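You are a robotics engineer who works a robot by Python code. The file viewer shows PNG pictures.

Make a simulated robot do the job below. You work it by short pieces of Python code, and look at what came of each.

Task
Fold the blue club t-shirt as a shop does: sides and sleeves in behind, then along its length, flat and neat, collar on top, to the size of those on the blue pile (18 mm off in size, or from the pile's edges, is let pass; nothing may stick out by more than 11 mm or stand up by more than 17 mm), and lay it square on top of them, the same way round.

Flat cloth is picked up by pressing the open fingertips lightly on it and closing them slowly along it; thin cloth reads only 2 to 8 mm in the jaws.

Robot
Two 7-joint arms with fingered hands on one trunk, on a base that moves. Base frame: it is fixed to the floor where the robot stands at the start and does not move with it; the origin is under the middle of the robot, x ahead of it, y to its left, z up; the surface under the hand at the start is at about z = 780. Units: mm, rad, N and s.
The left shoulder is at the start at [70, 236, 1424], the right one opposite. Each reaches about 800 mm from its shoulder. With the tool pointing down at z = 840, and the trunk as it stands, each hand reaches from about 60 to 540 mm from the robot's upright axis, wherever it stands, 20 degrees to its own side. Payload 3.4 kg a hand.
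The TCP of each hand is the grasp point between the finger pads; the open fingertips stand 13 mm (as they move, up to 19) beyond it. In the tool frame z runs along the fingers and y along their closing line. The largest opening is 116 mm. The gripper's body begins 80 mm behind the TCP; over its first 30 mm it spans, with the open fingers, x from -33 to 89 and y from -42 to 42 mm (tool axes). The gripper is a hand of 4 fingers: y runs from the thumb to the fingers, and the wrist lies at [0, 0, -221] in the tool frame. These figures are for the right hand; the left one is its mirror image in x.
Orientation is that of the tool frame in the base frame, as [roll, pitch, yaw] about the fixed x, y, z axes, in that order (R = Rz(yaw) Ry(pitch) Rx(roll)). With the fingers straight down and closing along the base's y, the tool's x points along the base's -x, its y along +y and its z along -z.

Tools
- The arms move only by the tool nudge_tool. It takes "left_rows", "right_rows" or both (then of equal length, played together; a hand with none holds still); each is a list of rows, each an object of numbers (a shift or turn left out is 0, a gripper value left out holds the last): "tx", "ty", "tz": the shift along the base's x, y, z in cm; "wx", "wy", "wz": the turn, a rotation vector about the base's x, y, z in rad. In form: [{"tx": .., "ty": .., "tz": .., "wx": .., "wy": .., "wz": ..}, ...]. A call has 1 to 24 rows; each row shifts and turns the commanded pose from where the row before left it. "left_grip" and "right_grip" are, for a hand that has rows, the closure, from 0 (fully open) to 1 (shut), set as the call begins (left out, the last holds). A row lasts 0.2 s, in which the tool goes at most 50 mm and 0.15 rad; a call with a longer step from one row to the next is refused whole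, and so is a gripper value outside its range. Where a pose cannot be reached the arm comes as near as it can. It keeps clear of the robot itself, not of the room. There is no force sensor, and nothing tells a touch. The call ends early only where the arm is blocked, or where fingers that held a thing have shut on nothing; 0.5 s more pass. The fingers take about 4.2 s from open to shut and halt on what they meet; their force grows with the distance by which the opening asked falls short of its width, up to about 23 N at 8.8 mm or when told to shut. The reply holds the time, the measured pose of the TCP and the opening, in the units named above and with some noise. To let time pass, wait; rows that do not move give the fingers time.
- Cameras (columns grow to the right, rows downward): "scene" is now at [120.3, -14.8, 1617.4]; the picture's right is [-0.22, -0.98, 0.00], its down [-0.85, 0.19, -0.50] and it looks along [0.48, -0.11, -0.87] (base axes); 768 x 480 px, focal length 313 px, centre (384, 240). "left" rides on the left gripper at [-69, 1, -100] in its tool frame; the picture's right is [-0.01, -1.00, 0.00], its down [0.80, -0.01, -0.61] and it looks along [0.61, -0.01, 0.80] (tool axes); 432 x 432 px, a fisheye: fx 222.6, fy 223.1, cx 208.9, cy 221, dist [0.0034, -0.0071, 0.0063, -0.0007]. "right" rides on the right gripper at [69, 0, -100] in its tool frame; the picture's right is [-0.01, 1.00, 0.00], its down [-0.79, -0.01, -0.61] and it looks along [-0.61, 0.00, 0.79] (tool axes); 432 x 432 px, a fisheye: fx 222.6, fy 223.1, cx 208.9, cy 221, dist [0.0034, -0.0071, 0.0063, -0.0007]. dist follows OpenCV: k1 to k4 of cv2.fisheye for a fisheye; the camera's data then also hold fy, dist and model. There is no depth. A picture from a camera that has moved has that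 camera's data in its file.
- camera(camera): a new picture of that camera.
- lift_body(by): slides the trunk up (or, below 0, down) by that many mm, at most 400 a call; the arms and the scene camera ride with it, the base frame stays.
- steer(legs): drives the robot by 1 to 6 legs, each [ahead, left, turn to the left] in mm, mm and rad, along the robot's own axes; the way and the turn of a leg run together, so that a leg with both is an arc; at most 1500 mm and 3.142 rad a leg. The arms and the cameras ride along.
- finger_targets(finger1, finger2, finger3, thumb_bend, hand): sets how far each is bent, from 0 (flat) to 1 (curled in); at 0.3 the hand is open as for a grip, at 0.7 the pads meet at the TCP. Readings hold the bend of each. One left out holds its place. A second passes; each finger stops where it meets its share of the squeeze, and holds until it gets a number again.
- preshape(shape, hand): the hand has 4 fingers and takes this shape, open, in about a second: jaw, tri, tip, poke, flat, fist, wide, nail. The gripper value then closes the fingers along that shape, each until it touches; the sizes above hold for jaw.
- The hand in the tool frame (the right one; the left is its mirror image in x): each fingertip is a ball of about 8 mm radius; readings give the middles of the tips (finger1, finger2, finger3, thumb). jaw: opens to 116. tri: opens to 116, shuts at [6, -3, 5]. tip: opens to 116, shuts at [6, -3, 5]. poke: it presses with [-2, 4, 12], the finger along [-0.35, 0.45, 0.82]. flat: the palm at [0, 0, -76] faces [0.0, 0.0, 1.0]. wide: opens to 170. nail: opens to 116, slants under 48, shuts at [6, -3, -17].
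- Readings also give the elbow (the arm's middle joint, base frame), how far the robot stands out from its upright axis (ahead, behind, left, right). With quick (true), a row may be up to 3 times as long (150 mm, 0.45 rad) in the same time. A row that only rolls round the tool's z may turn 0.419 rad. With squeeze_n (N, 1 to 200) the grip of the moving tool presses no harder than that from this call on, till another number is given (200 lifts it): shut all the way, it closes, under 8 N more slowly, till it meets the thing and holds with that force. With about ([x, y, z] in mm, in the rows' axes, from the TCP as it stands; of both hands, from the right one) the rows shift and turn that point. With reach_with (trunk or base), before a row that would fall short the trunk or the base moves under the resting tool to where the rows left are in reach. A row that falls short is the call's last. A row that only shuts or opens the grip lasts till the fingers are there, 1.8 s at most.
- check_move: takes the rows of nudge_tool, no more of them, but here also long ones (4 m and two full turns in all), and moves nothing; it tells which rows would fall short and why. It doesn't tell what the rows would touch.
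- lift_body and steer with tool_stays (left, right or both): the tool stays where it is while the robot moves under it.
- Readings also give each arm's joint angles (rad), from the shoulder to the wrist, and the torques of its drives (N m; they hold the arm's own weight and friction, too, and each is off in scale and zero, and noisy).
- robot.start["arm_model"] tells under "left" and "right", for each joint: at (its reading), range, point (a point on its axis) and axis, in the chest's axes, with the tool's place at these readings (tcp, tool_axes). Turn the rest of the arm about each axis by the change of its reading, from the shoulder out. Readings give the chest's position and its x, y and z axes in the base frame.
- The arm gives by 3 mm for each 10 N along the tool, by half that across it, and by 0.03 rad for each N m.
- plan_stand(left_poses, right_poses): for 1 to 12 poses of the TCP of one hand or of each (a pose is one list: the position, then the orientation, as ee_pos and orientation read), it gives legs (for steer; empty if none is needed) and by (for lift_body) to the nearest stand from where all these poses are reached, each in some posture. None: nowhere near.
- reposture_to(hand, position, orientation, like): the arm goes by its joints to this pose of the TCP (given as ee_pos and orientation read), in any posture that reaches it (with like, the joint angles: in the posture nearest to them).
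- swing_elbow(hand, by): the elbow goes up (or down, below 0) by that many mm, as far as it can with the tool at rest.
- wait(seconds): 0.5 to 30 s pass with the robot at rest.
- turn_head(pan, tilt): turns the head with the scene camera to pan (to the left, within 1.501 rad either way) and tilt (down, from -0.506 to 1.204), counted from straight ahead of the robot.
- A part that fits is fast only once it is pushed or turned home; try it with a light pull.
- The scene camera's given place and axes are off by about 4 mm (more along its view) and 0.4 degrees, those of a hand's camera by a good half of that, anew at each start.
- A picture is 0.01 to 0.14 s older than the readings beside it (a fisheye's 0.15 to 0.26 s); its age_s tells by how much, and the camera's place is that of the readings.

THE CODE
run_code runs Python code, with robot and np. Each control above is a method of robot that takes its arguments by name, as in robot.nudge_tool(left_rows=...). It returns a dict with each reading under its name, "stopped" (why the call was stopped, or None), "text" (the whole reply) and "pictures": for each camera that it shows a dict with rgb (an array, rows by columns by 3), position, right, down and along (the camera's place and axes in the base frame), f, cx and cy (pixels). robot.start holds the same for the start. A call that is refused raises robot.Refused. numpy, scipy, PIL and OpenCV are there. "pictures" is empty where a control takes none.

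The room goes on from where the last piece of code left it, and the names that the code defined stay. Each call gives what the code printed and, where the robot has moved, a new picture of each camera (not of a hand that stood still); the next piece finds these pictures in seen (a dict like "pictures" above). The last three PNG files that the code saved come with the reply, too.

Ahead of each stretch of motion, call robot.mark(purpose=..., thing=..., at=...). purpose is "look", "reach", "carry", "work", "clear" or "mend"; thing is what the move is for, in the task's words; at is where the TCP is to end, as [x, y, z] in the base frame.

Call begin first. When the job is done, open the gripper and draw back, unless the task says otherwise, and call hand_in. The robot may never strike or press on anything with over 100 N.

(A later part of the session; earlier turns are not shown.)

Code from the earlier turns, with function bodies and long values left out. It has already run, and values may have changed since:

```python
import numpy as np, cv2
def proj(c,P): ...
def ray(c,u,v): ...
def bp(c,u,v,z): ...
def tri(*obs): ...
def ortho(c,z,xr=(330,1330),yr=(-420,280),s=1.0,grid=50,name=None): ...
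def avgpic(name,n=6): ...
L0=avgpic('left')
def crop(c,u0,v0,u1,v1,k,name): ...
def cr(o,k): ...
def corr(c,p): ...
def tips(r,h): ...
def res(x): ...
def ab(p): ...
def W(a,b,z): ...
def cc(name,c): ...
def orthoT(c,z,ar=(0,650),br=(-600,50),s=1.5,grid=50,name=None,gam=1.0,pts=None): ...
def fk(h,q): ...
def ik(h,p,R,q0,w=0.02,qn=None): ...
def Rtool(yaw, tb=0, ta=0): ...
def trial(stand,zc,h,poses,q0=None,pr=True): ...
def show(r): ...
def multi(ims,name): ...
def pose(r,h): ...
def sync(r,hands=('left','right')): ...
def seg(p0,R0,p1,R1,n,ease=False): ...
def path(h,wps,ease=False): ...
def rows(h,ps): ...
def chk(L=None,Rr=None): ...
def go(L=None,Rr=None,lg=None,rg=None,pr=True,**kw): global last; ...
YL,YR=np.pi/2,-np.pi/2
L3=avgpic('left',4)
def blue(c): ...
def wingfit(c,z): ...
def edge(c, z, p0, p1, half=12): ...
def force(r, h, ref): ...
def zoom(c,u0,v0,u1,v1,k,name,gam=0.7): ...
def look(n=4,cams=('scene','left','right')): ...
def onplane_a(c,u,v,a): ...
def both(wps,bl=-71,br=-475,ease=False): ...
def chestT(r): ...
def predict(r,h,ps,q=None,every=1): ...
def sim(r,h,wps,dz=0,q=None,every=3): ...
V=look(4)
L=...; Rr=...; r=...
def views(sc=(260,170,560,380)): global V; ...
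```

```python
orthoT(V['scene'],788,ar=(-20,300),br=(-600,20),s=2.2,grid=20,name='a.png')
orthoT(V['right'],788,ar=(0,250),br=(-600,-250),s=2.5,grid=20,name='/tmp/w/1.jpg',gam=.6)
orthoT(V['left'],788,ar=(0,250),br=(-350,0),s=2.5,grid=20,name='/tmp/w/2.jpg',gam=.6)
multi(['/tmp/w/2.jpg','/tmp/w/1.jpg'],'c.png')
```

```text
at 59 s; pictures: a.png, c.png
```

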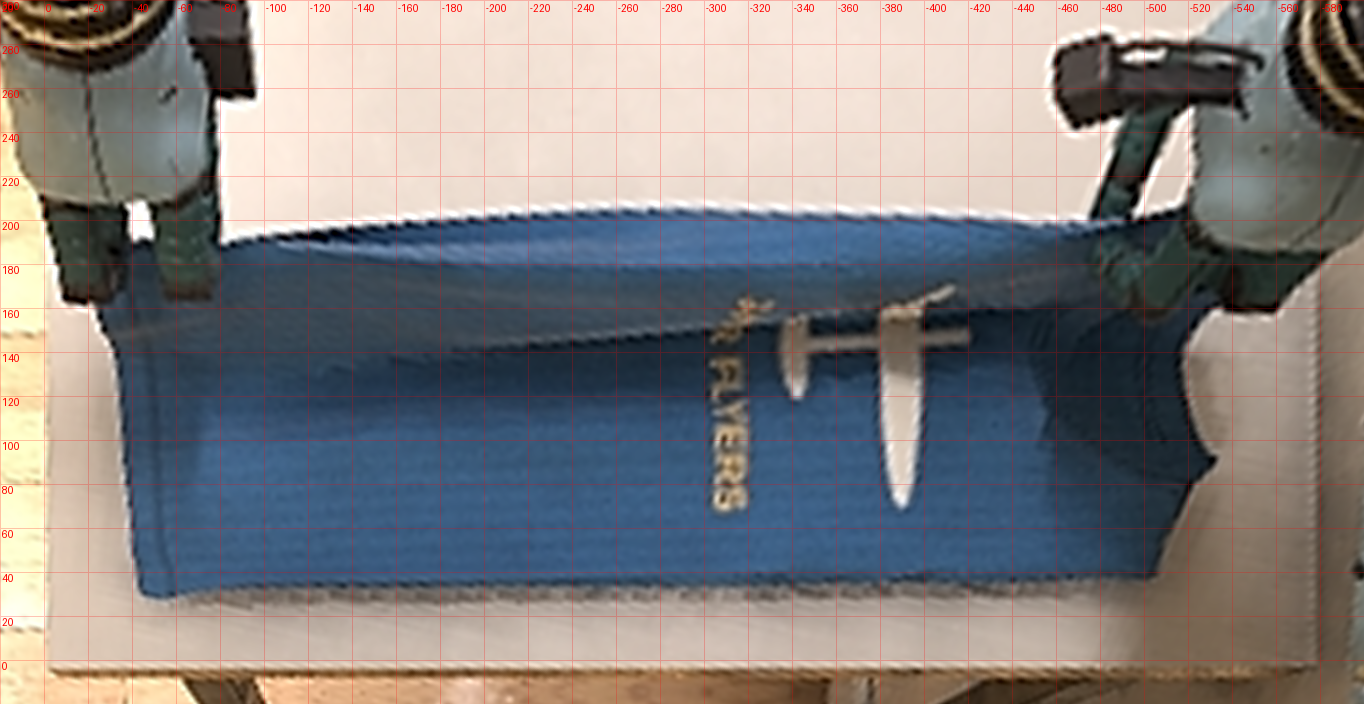

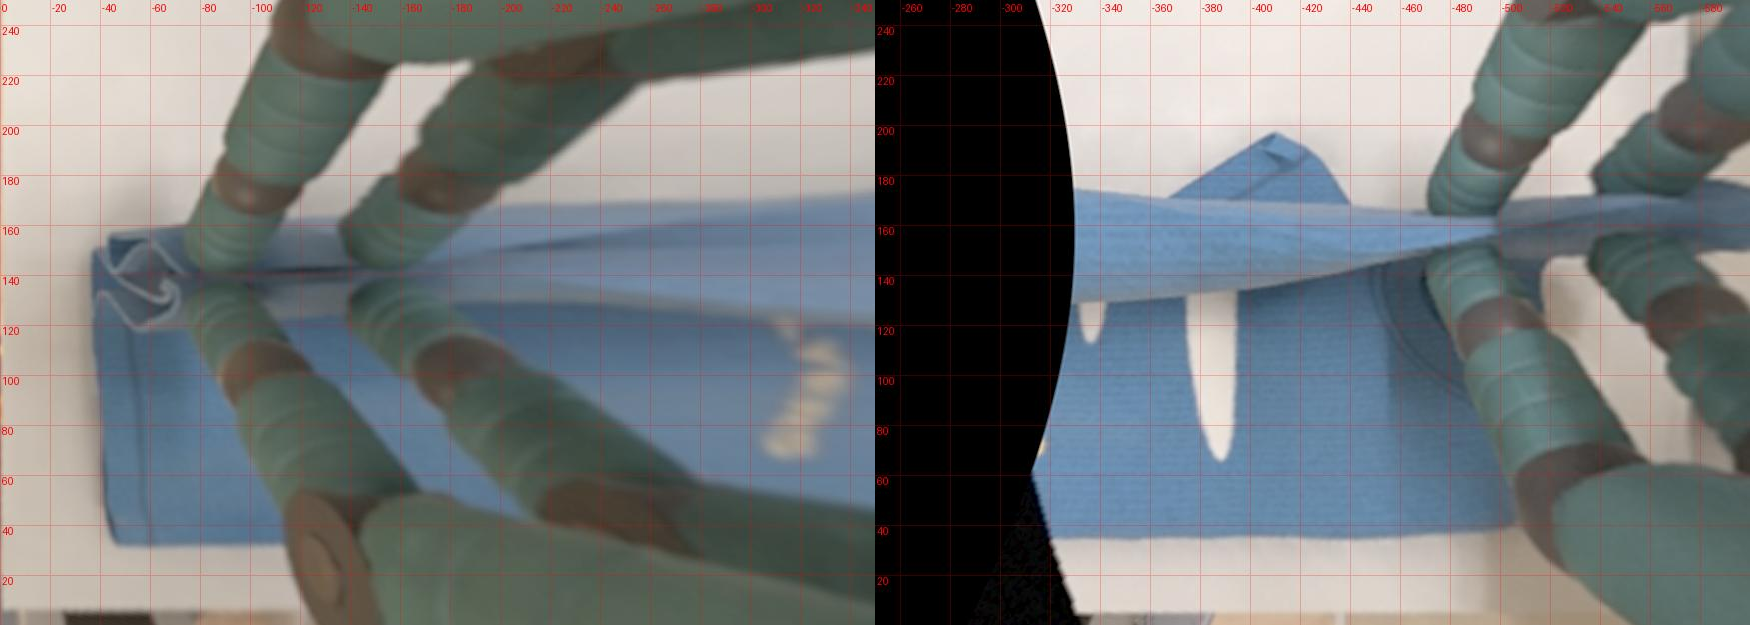

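```python
L=path('left',[(162,-66,858,Rtool(YL,.14),2),(192,-66,837,Rtool(YL,.18),3),(212,-66,814,Rtool(YL,.18),3),(220,-66,800,Rtool(YL,.18),3)])
Rr=path('right',[(165,-464,860,Rtool(YR,.02),2),(193,-464,838,Rtool(YR,.12),3),(213,-464,815,Rtool(YR,.18),3),(221,-464,800,Rtool(YR,.2),3)])
predict(r,'right',Rr,every=2); predict(r,'left',L,every=3)
t=chk(L,Rr)
if 'every row is in reach' in t:
    r=go(L,Rr)
    views()
    orthoT(V['scene'],788,ar=(-20,300),br=(-600,20),s=2.2,grid=20,name='c.png')
```

```text
right [ 165. -464.] 860 err 0 [ 0.16  0.32 -0.04  1.6   0.33 -1.76  0.04] elbow [-134. -466.] 1056
right [ 184. -464.] 845 err 0 [ 0.28  0.3  -0.09  1.4   0.31 -1.75  0.02] elbow [-102. -460.] 1065
right [ 200. -464.] 830 err 0 [ 0.4   0.27 -0.12  1.18  0.3  -1.71 -0.01] elbow [ -73. -453.] 1077
right [ 213. -464.] 815 err 0 [ 0.52  0.25 -0.15  0.96  0.28 -1.65 -0.04] elbow [ -46. -445.] 1091
right [ 218. -464.] 805 err 0 [ 0.58  0.23 -0.16  0.84  0.27 -1.6  -0.05] elbow [ -33. -441.] 1100
right [ 221. -464.] 800 err 0 [ 0.61  0.22 -0.17  0.77  0.27 -1.57 -0.06] elbow [ -26. -438.] 1105
left [172. -66.] 851 err 0 [ 1.01  0.38 -1.54  1.31 -1.91  1.36  0.97] elbow [ 31. 163.] 1169
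left [199. -66.] 829 err 0 [ 1.    0.25 -1.52  1.03 -1.87  1.34  0.82] elbow [ 36. 129.] 1164
left [215. -66.] 809 err 0 [ 0.99  0.15 -1.52  0.81 -1.86  1.29  0.7 ] elbow [ 36. 100.] 1159
left [220. -66.] 800 err 0 [ 0.98  0.09 -1.51  0.69 -1.85  1.27  0.64] elbow [34. 85.] 1158
every row is in reach
left fingertips at the last pose, as now bent (base frame): [[617.0, 196.0, 796.0], [623.0, 158.0, 795.0], [640.0, 160.0, 792.0], [634.0, 197.0, 793.0]]
right fingertips at the last pose, as now bent (base frame): [[692.0, -196.0, 793.0], [701.0, -233.0, 794.0], [684.0, -235.0, 797.0], [676.0, -199.0, 797.0]]
left ab [219.4 -65.8] z 801.1 rpy [2.958, -0.005, -1.435] open 0.0 elbow [35. 94.] 1157.0 q [0.984, 0.122, -1.518, 0.749, -1.848, 1.276, 0.667] tq [11.48, -1.22, 3.21, 0.62, -0.18, -0.18, 0.02]
right ab [ 220.5 -463.7] z 800.4 rpy [-2.944, 0.004, 1.705] open 1.3 elbow [ -32. -440.] 1100.0 q [0.579, 0.229, -0.169, 0.827, 0.276, -1.587, -0.044] tq [11.83, 2.36, 1.67, 4.05, -0.26, 0.01, 0.1]
base [-265.6 -145.5] -0.011 chest [160.6, 34.5, 1308.3] out [580.0, 260.0, 310.0, 360.0] t 62.1 stopped None
  left meas-cmd [-0.6  0.2  1.1] [-0.005  0.004 -0.002] tips [[-18.7, 9.0, 5.1], [18.9, 8.4, 6.2], [18.2, -9.1, 5.8], [-17.7, -8.0, 4.7]]
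  right meas-cmd [-0.5  0.3  0.4] [-0.004 -0.002 -0.004] tips [[18.9, 9.7, 5.5], [-18.8, 13.3, 4.3], [-18.8, -3.4, 3.1], [18.4, -6.1, 3.8]]
at 62 s; pictures: scene, right, left, b.png, a.png, c.png
```

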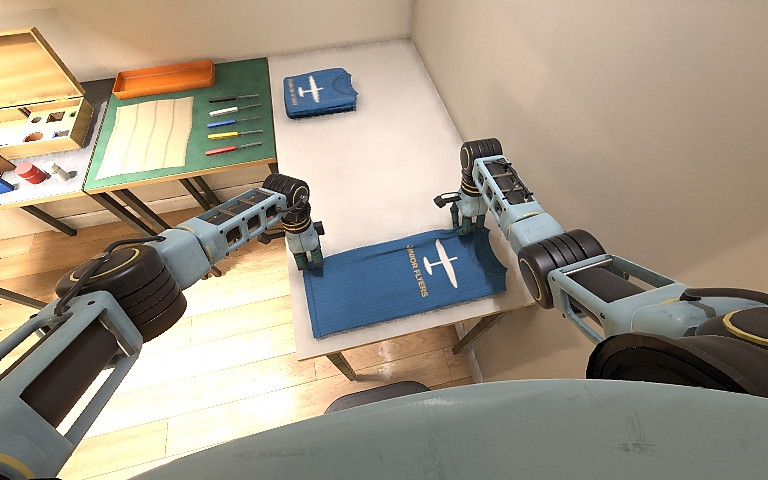

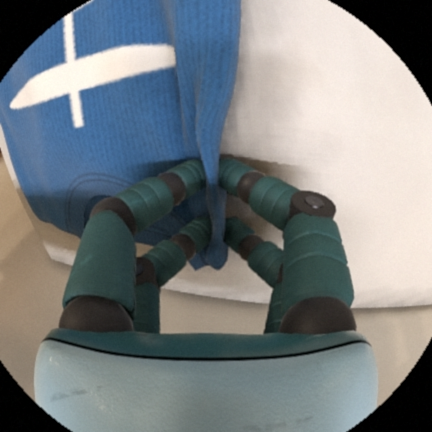

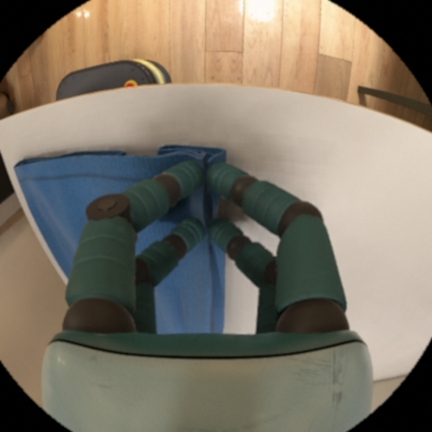

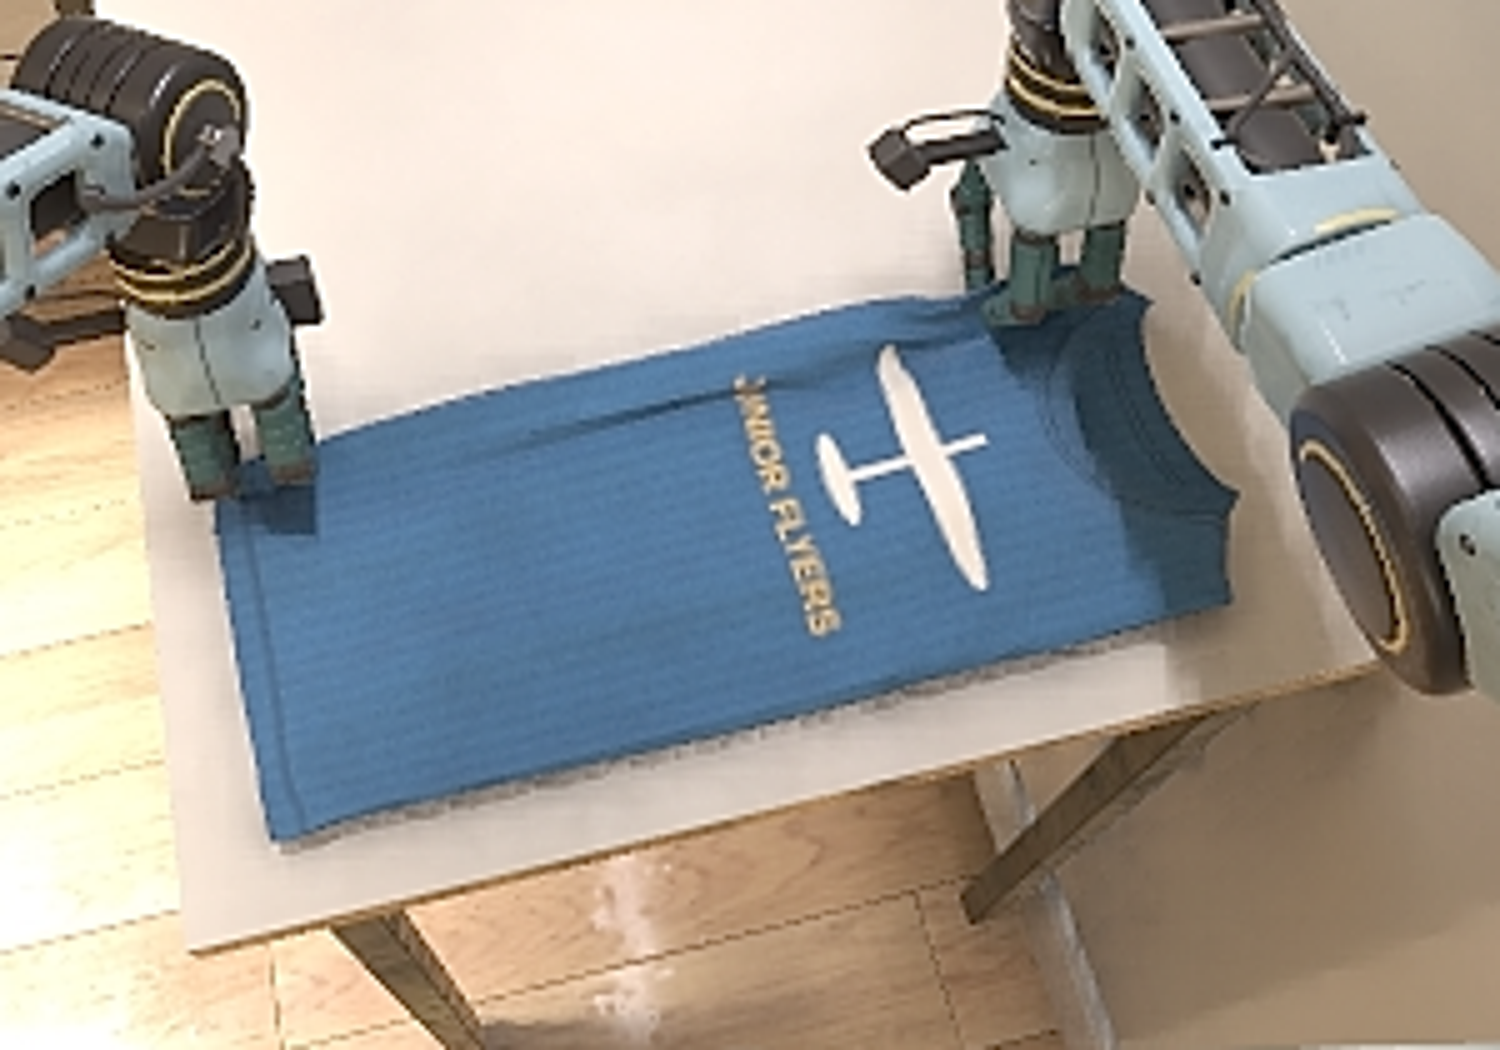

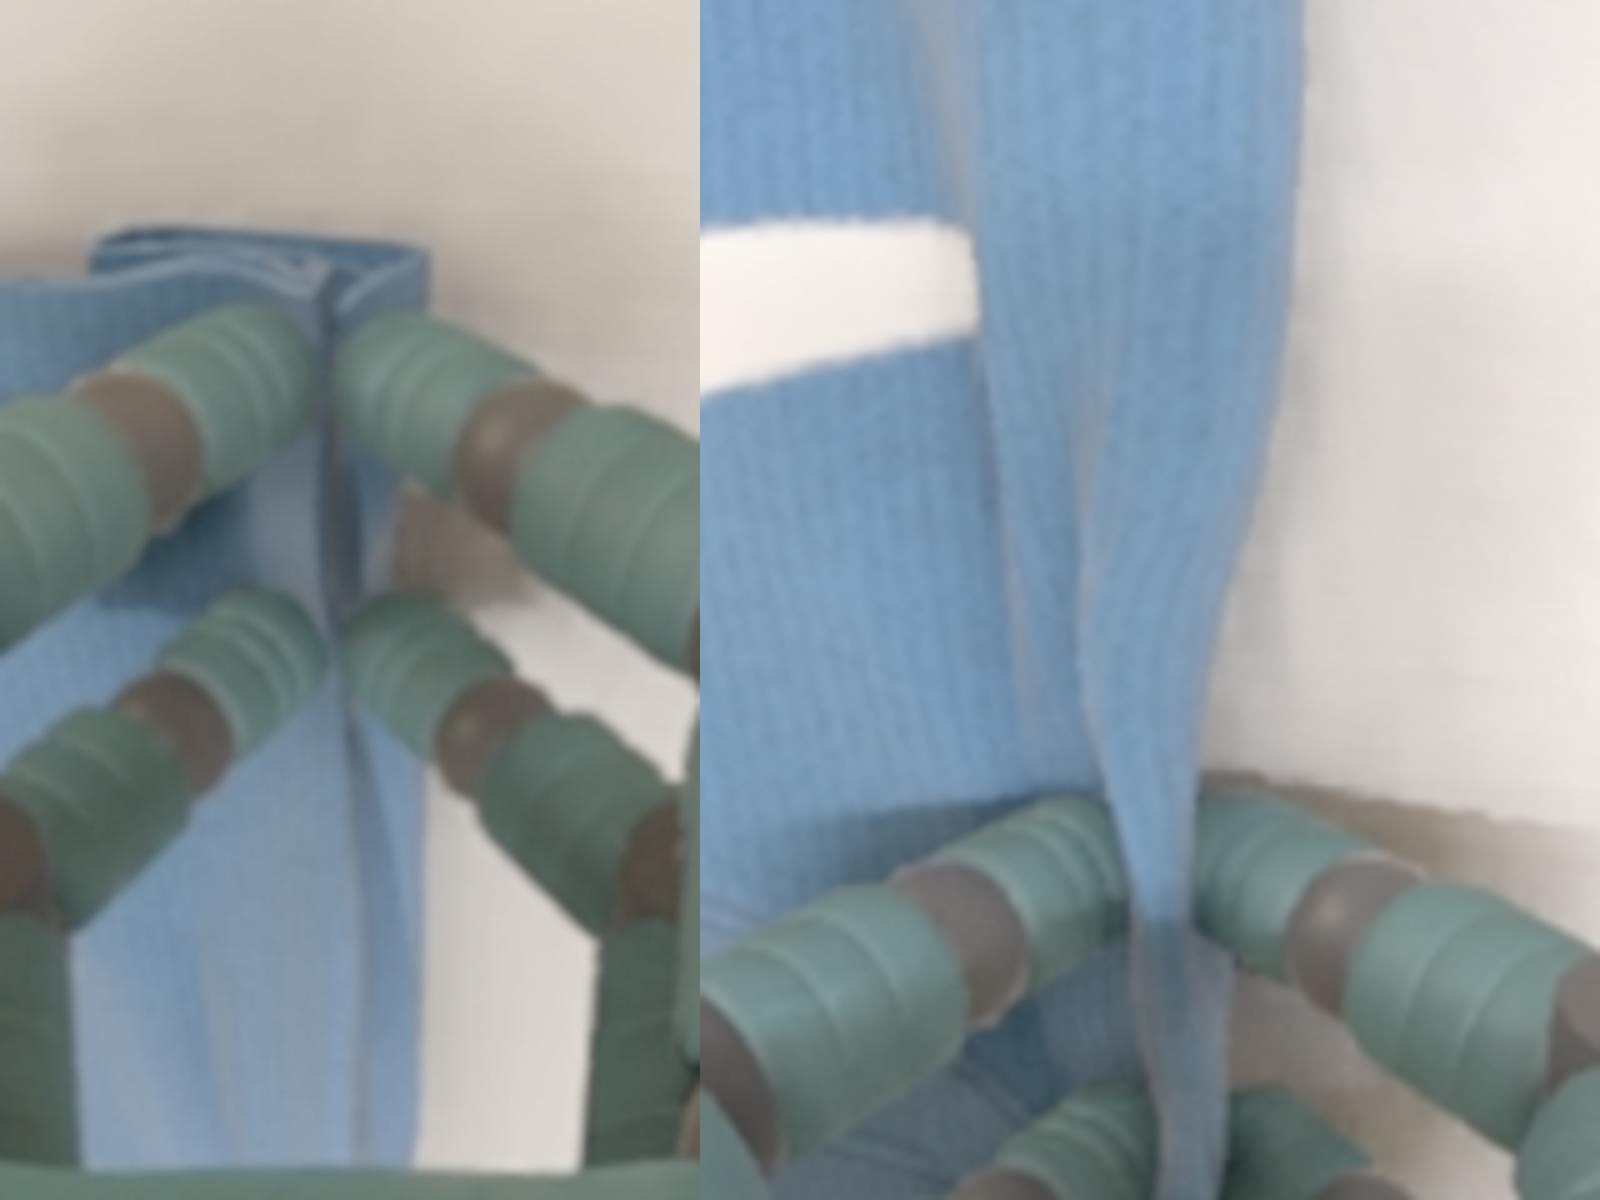

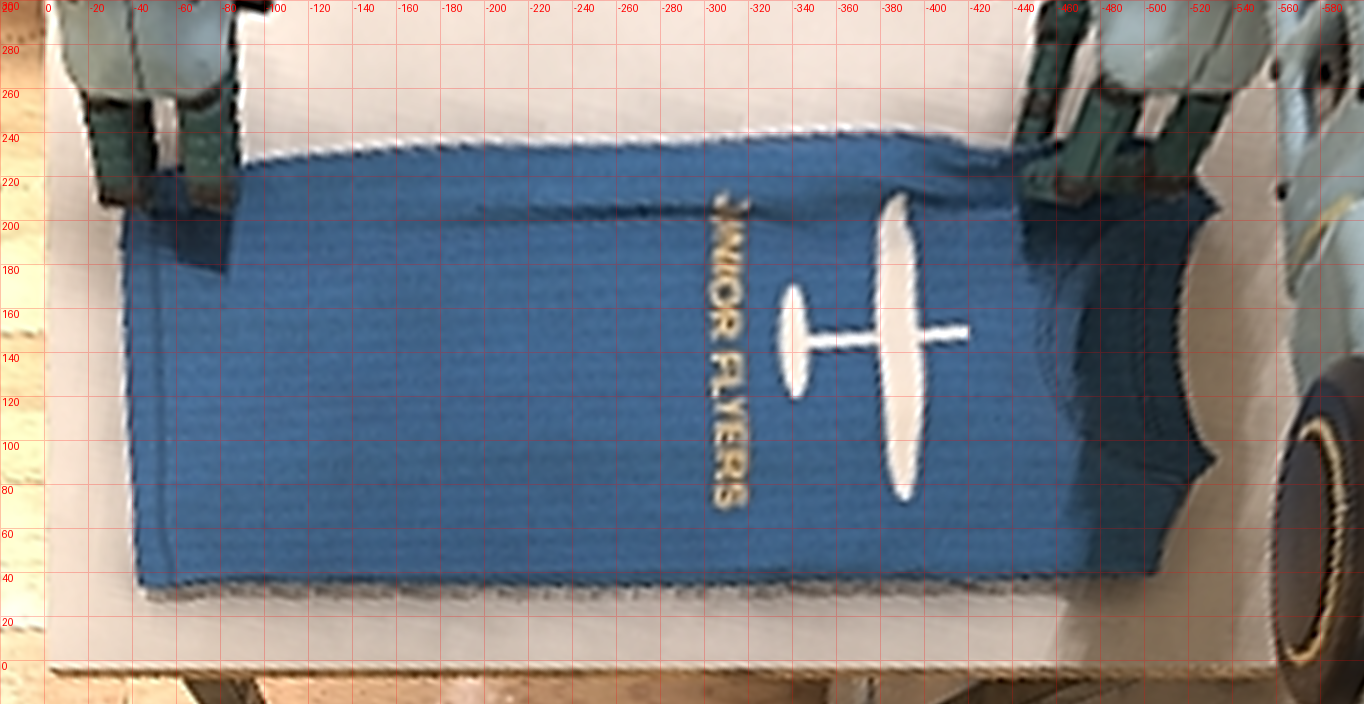

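```python
robot.mark(purpose='clear',thing='blue club t-shirt, far fold',at=W(232,-464,835).tolist())
L=path('left',[(233,-66,804,Rtool(YL,.16),5),(234,-66,836,Rtool(YL,.1),3)])
Rr=path('right',[(235,-464,804,Rtool(YR,.18),5),(236,-464,836,Rtool(YR,.1),3)])
t=chk(L,Rr)
r=go(L,Rr,lg=0.52,rg=0.52)
views()
orthoT(V['scene'],788,ar=(-20,300),br=(-600,20),s=2.2,grid=20,name='c.png')
```

```text
every row is in reach
left fingertips at the last pose, as now bent (base frame): [[631.0, 198.0, 831.0], [637.0, 160.0, 830.0], [654.0, 162.0, 829.0], [648.0, 199.0, 830.0]]
right fingertips at the last pose, as now bent (base frame): [[707.0, -194.0, 830.0], [716.0, -231.0, 831.0], [699.0, -233.0, 833.0], [691.0, -197.0, 833.0]]
left ab [233.8 -65.3] z 835.6 rpy [3.042, -0.004, -1.435] open 56.2 elbow [ 42. 125.] 1171.0 q [1.038, 0.237, -1.527, 0.988, -1.895, 1.288, 0.799] tq [12.21, -1.48, 5.01, 1.53, 0.12, -0.02, 0.02]
right ab [ 235.8 -464. ] z 835.7 rpy [-3.046, 0.002, 1.705] open 56.2 elbow [ -49. -449.] 1090.0 q [0.504, 0.26, -0.14, 1.07, 0.29, -1.651, -0.017] tq [11.87, 3.04, 2.23, 4.62, -0.13, 0.0, 0.13]
base [-265.6 -145.5] -0.011 chest [161.6, 34.6, 1308.3] out [580.0, 260.0, 340.0, 360.0] t 64.6 stopped None
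  left meas-cmd [-0.2  0.7 -0.4] [-0.004 -0.    -0.002] tips [[-19.3, 36.2, 4.2], [18.6, 36.1, 4.8], [18.8, -35.7, 4.8], [-18.2, -35.7, 4.9]]
  right meas-cmd [-0.2 -0.  -0.3] [-0.002 -0.004 -0.004] tips [[19.3, 36.4, 5.0], [-19.6, 36.3, 4.4], [-19.4, -35.2, 4.8], [18.1, -36.2, 4.4]]
at 65 s; pictures: scene, right, left, b.png, a.png, c.png
```

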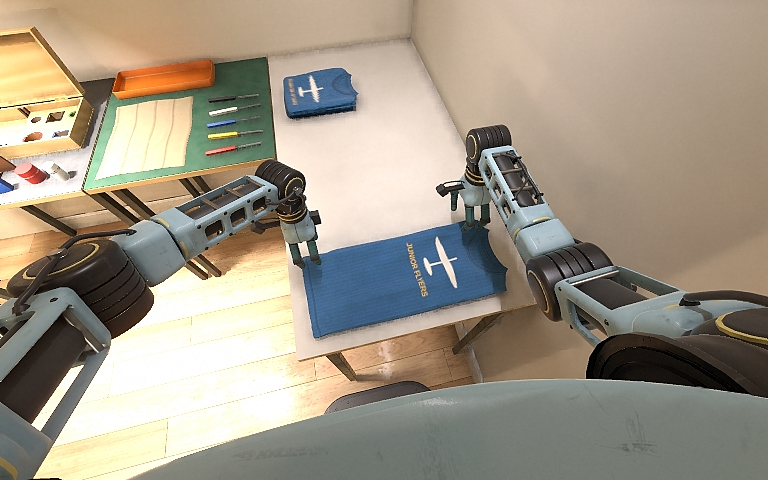

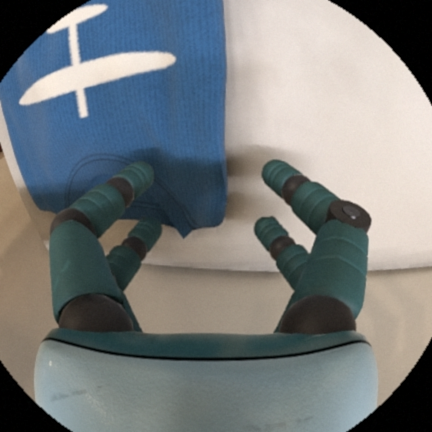

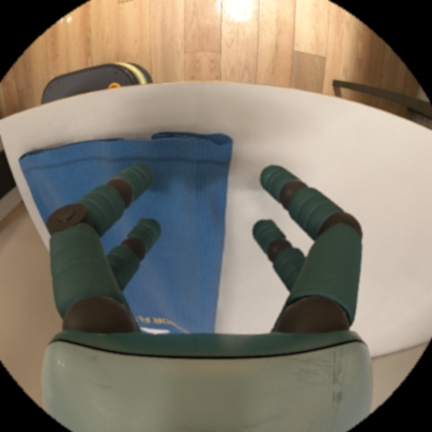

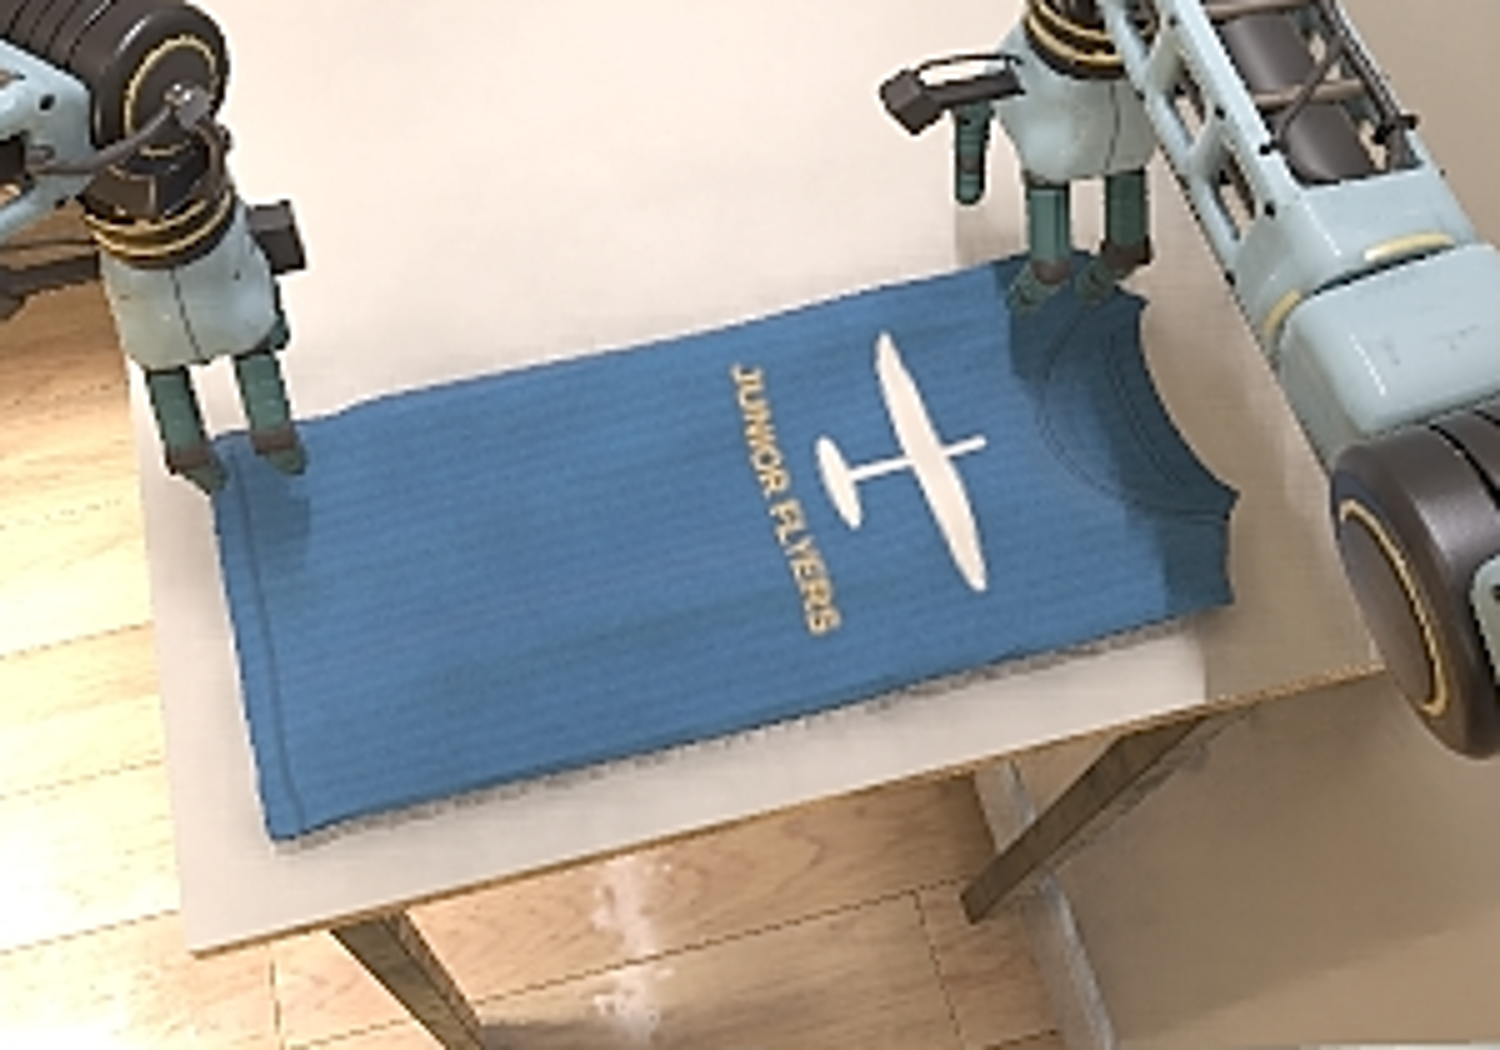

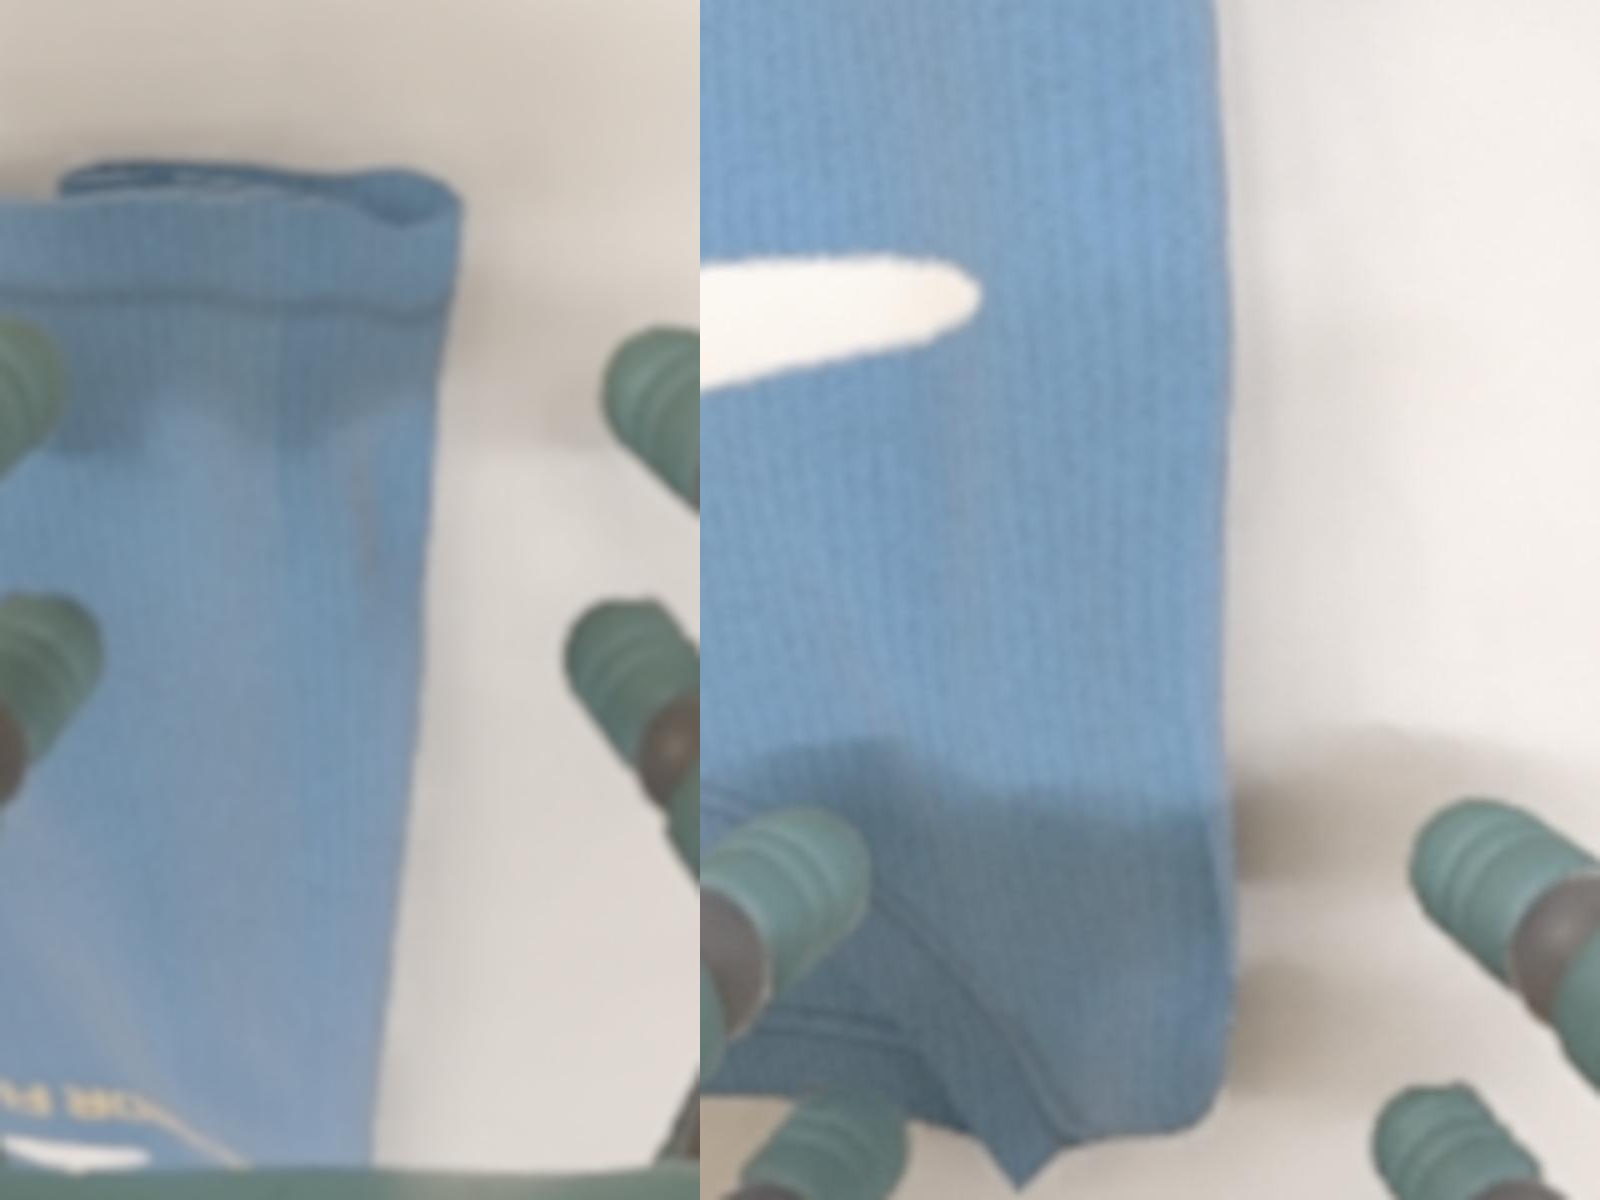

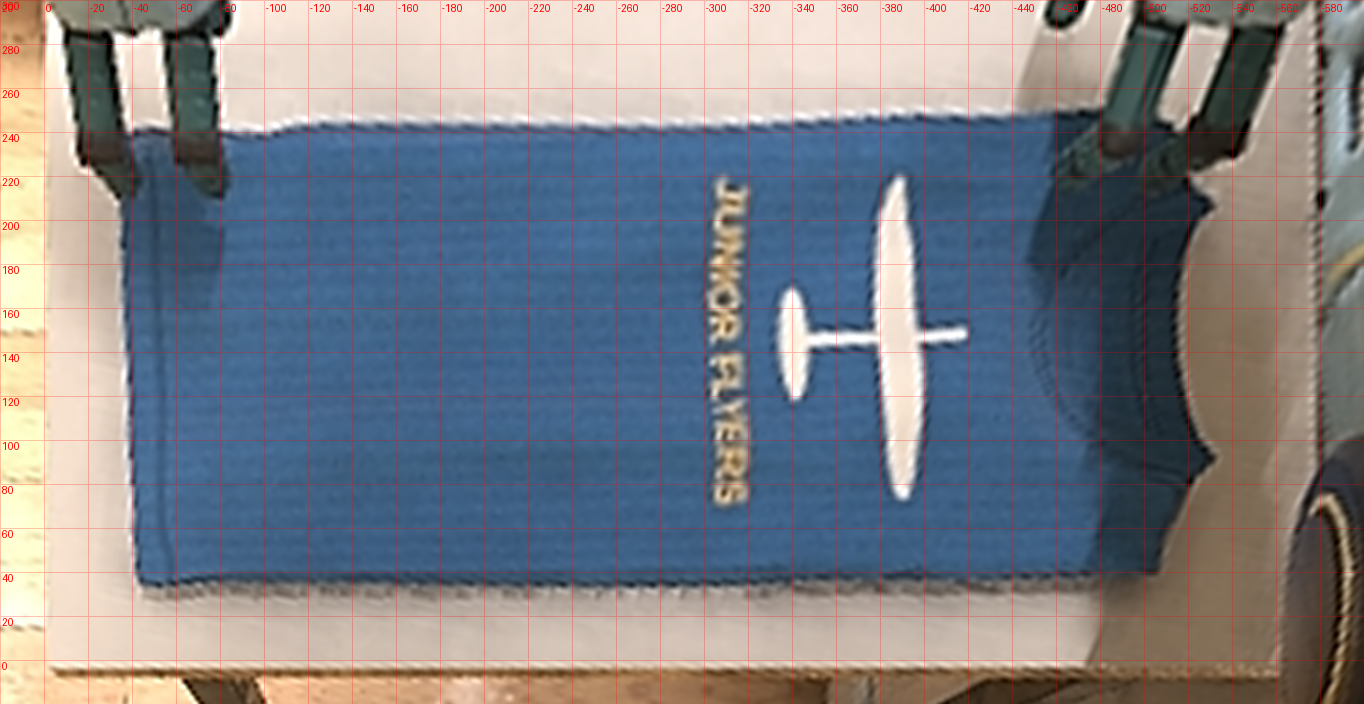

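```python
V5=V
orthoT(cc('left',L3),0,ar=(-600,1000),br=(-300,1000),s=0.6,grid=100,name='/tmp/w/1.jpg',gam=.8)
orthoT(V['left'],0,ar=(-600,1000),br=(-300,1000),s=0.6,grid=100,name='/tmp/w/2.jpg',gam=.8)
multi(['/tmp/w/1.jpg','/tmp/w/2.jpg'],'a.png')
for n,c in [('L0',cc('left',L0))]:
    orthoT(c,0,ar=(-1500,600),br=(-700,1500),s=0.5,grid=100,name='b.png',gam=.8)
zoom(V['scene'],0,100,320,400,4,'c.png',1)
```

```text
at 65 s; pictures: a.png, b.png, c.png
```

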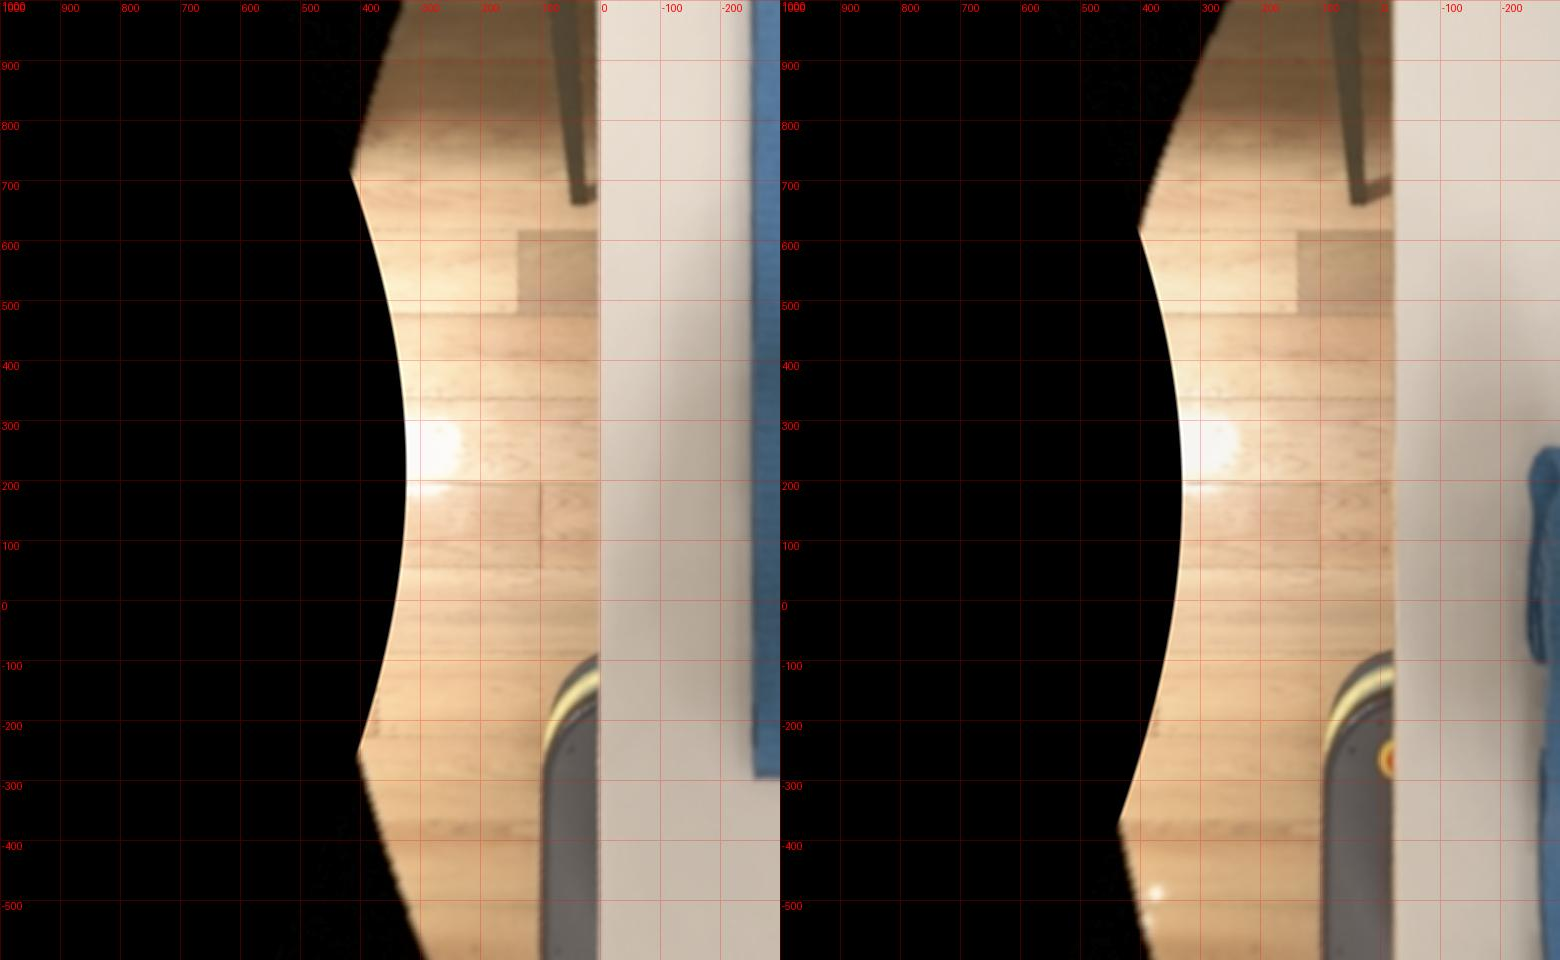

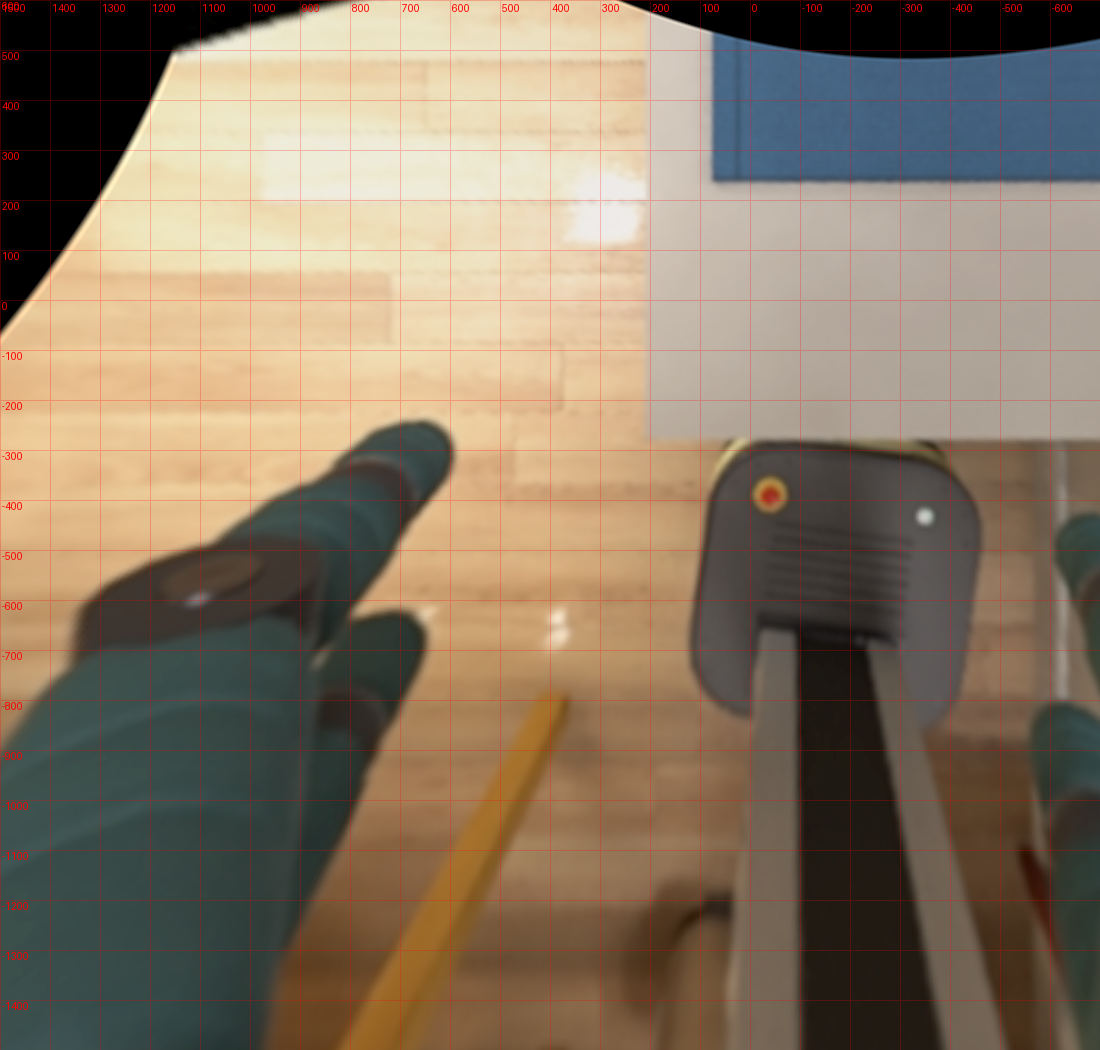

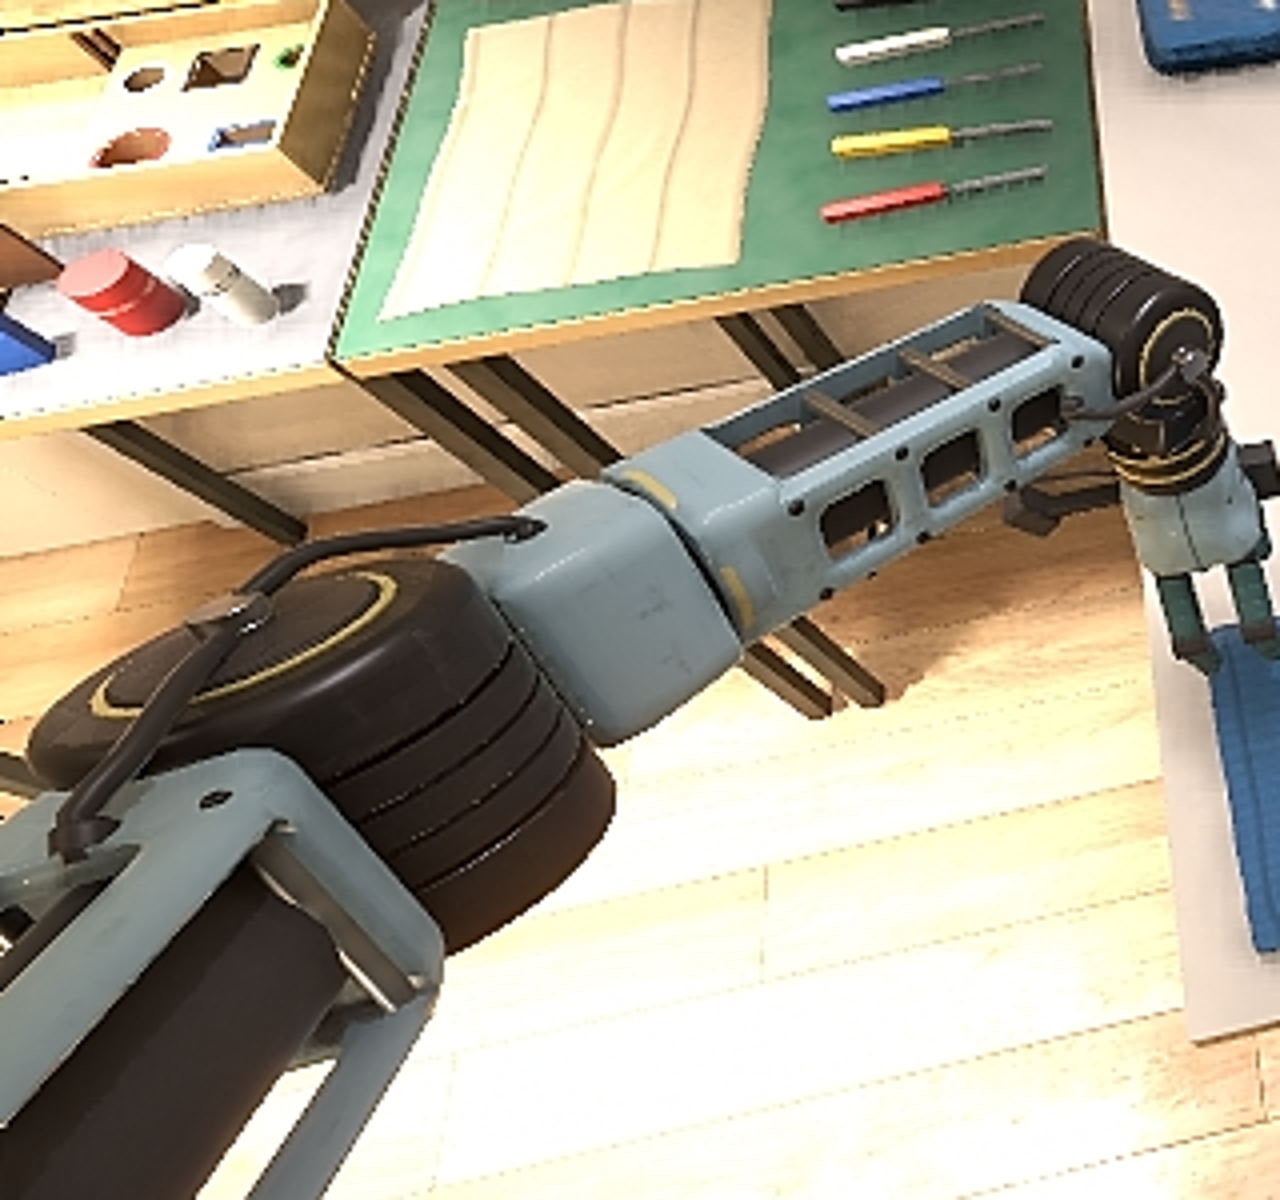

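```python
def baseclear(a,b,hd,hl=245,hw=228,rc=130):
    out=[]
    for la,lb in [(42,-48),(42,-75),(15,-48),(15,-75),(660,22),(660,50),(690,22),(660,515),(660,545)]:
        d=np.array([la-a,lb-b]); x=abs(d[0]*np.cos(hd)+d[1]*np.sin(hd)); y=abs(-d[0]*np.sin(hd)+d[1]*np.cos(hd))
        q=np.array([x-(hl-rc),y-(hw-rc)]); out.append(np.linalg.norm(np.maximum(q,0))+min(q.max(),0)-rc)
    return min(out)
def colclear(a,b,hd):
    o=[]
    for x,y in [(-85,65),(-85,-65),(-260,65),(-260,-65),(-170,65),(-170,-65)]:
        pa=a+x*np.cos(hd)-y*np.sin(hd); pb=b+x*np.sin(hd)+y*np.cos(hd)
        o.append(min(np.hypot(max(-pa,0),max(pb,0)),610-pa if pb>0 else 999))
    return min(o)
def wdist(st,zc,h,a,b,z,t):
    sa,sb,hd=st; y=236 if h=='left' else -236
    S=np.array([sa+70*np.cos(hd)-y*np.sin(hd),sb+70*np.sin(hd)+y*np.cos(hd),zc])
    Wr=np.array([a,b+221*np.sin(t),z+221*np.cos(t)]); return np.linalg.norm(Wr-S)
best=[]
for sa in range(300,440,10):
  for sb in range(-100,260,10):
    for hd in np.arange(-1.3,0.01,0.05):
      if baseclear(sa,sb,hd)<20 or colclear(sa,sb,hd)<30: continue
      for zc in [1150,1200,1250]:
        m=max(wdist((sa,sb,hd),zc,h,a,b,z,t) for h,a in [('left',942),('right',800)] for b,z,t in [(-305,1050,0.45),(-74,828,0.35)])
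        best.append((round(m),sa,sb,round(hd,2),zc,round(baseclear(sa,sb,hd)),round(colclear(sa,sb,hd))))
best.sort(); print(*best[:12],sep='\n')
for zc in [1200,1250]: print([b for b in best if b[4]==zc][:3])
```

```text
(572, 360, 50, np.float64(-0.6), 1200, 21, 44)
(573, 360, 60, np.float64(-0.65), 1150, 20, 60)
(573, 360, 70, np.float64(-0.7), 1150, 20, 75)
(575, 360, 70, np.float64(-0.65), 1200, 22, 70)
(576, 360, 80, np.float64(-0.7), 1150, 22, 85)
(576, 370, 120, np.float64(-0.8), 1150, 20, 136)
(576, 400, 180, np.float64(-0.9), 1200, 21, 206)
(577, 360, 90, np.float64(-0.75), 1150, 23, 100)
(577, 410, 190, np.float64(-0.9), 1250, 20, 202)
(577, 420, 210, np.float64(-0.95), 1250, 25, 187)
(578, 350, 40, np.float64(-0.6), 1150, 30, 34)
(578, 360, 50, np.float64(-0.6), 1150, 21, 44)
[(572, 360, 50, np.float64(-0.6), 1200, 21, 44), (575, 360, 70, np.float64(-0.65), 1200, 22, 70), (576, 400, 180, np.float64(-0.9), 1200, 21, 206)]
[(577, 410, 190, np.float64(-0.9), 1250, 20, 202), (577, 420, 210, np.float64(-0.95), 1250, 25, 187), (580, 420, 200, np.float64(-0.9), 1250, 22, 192)]
at 65 s; pictures: none, as the robot has not moved
```

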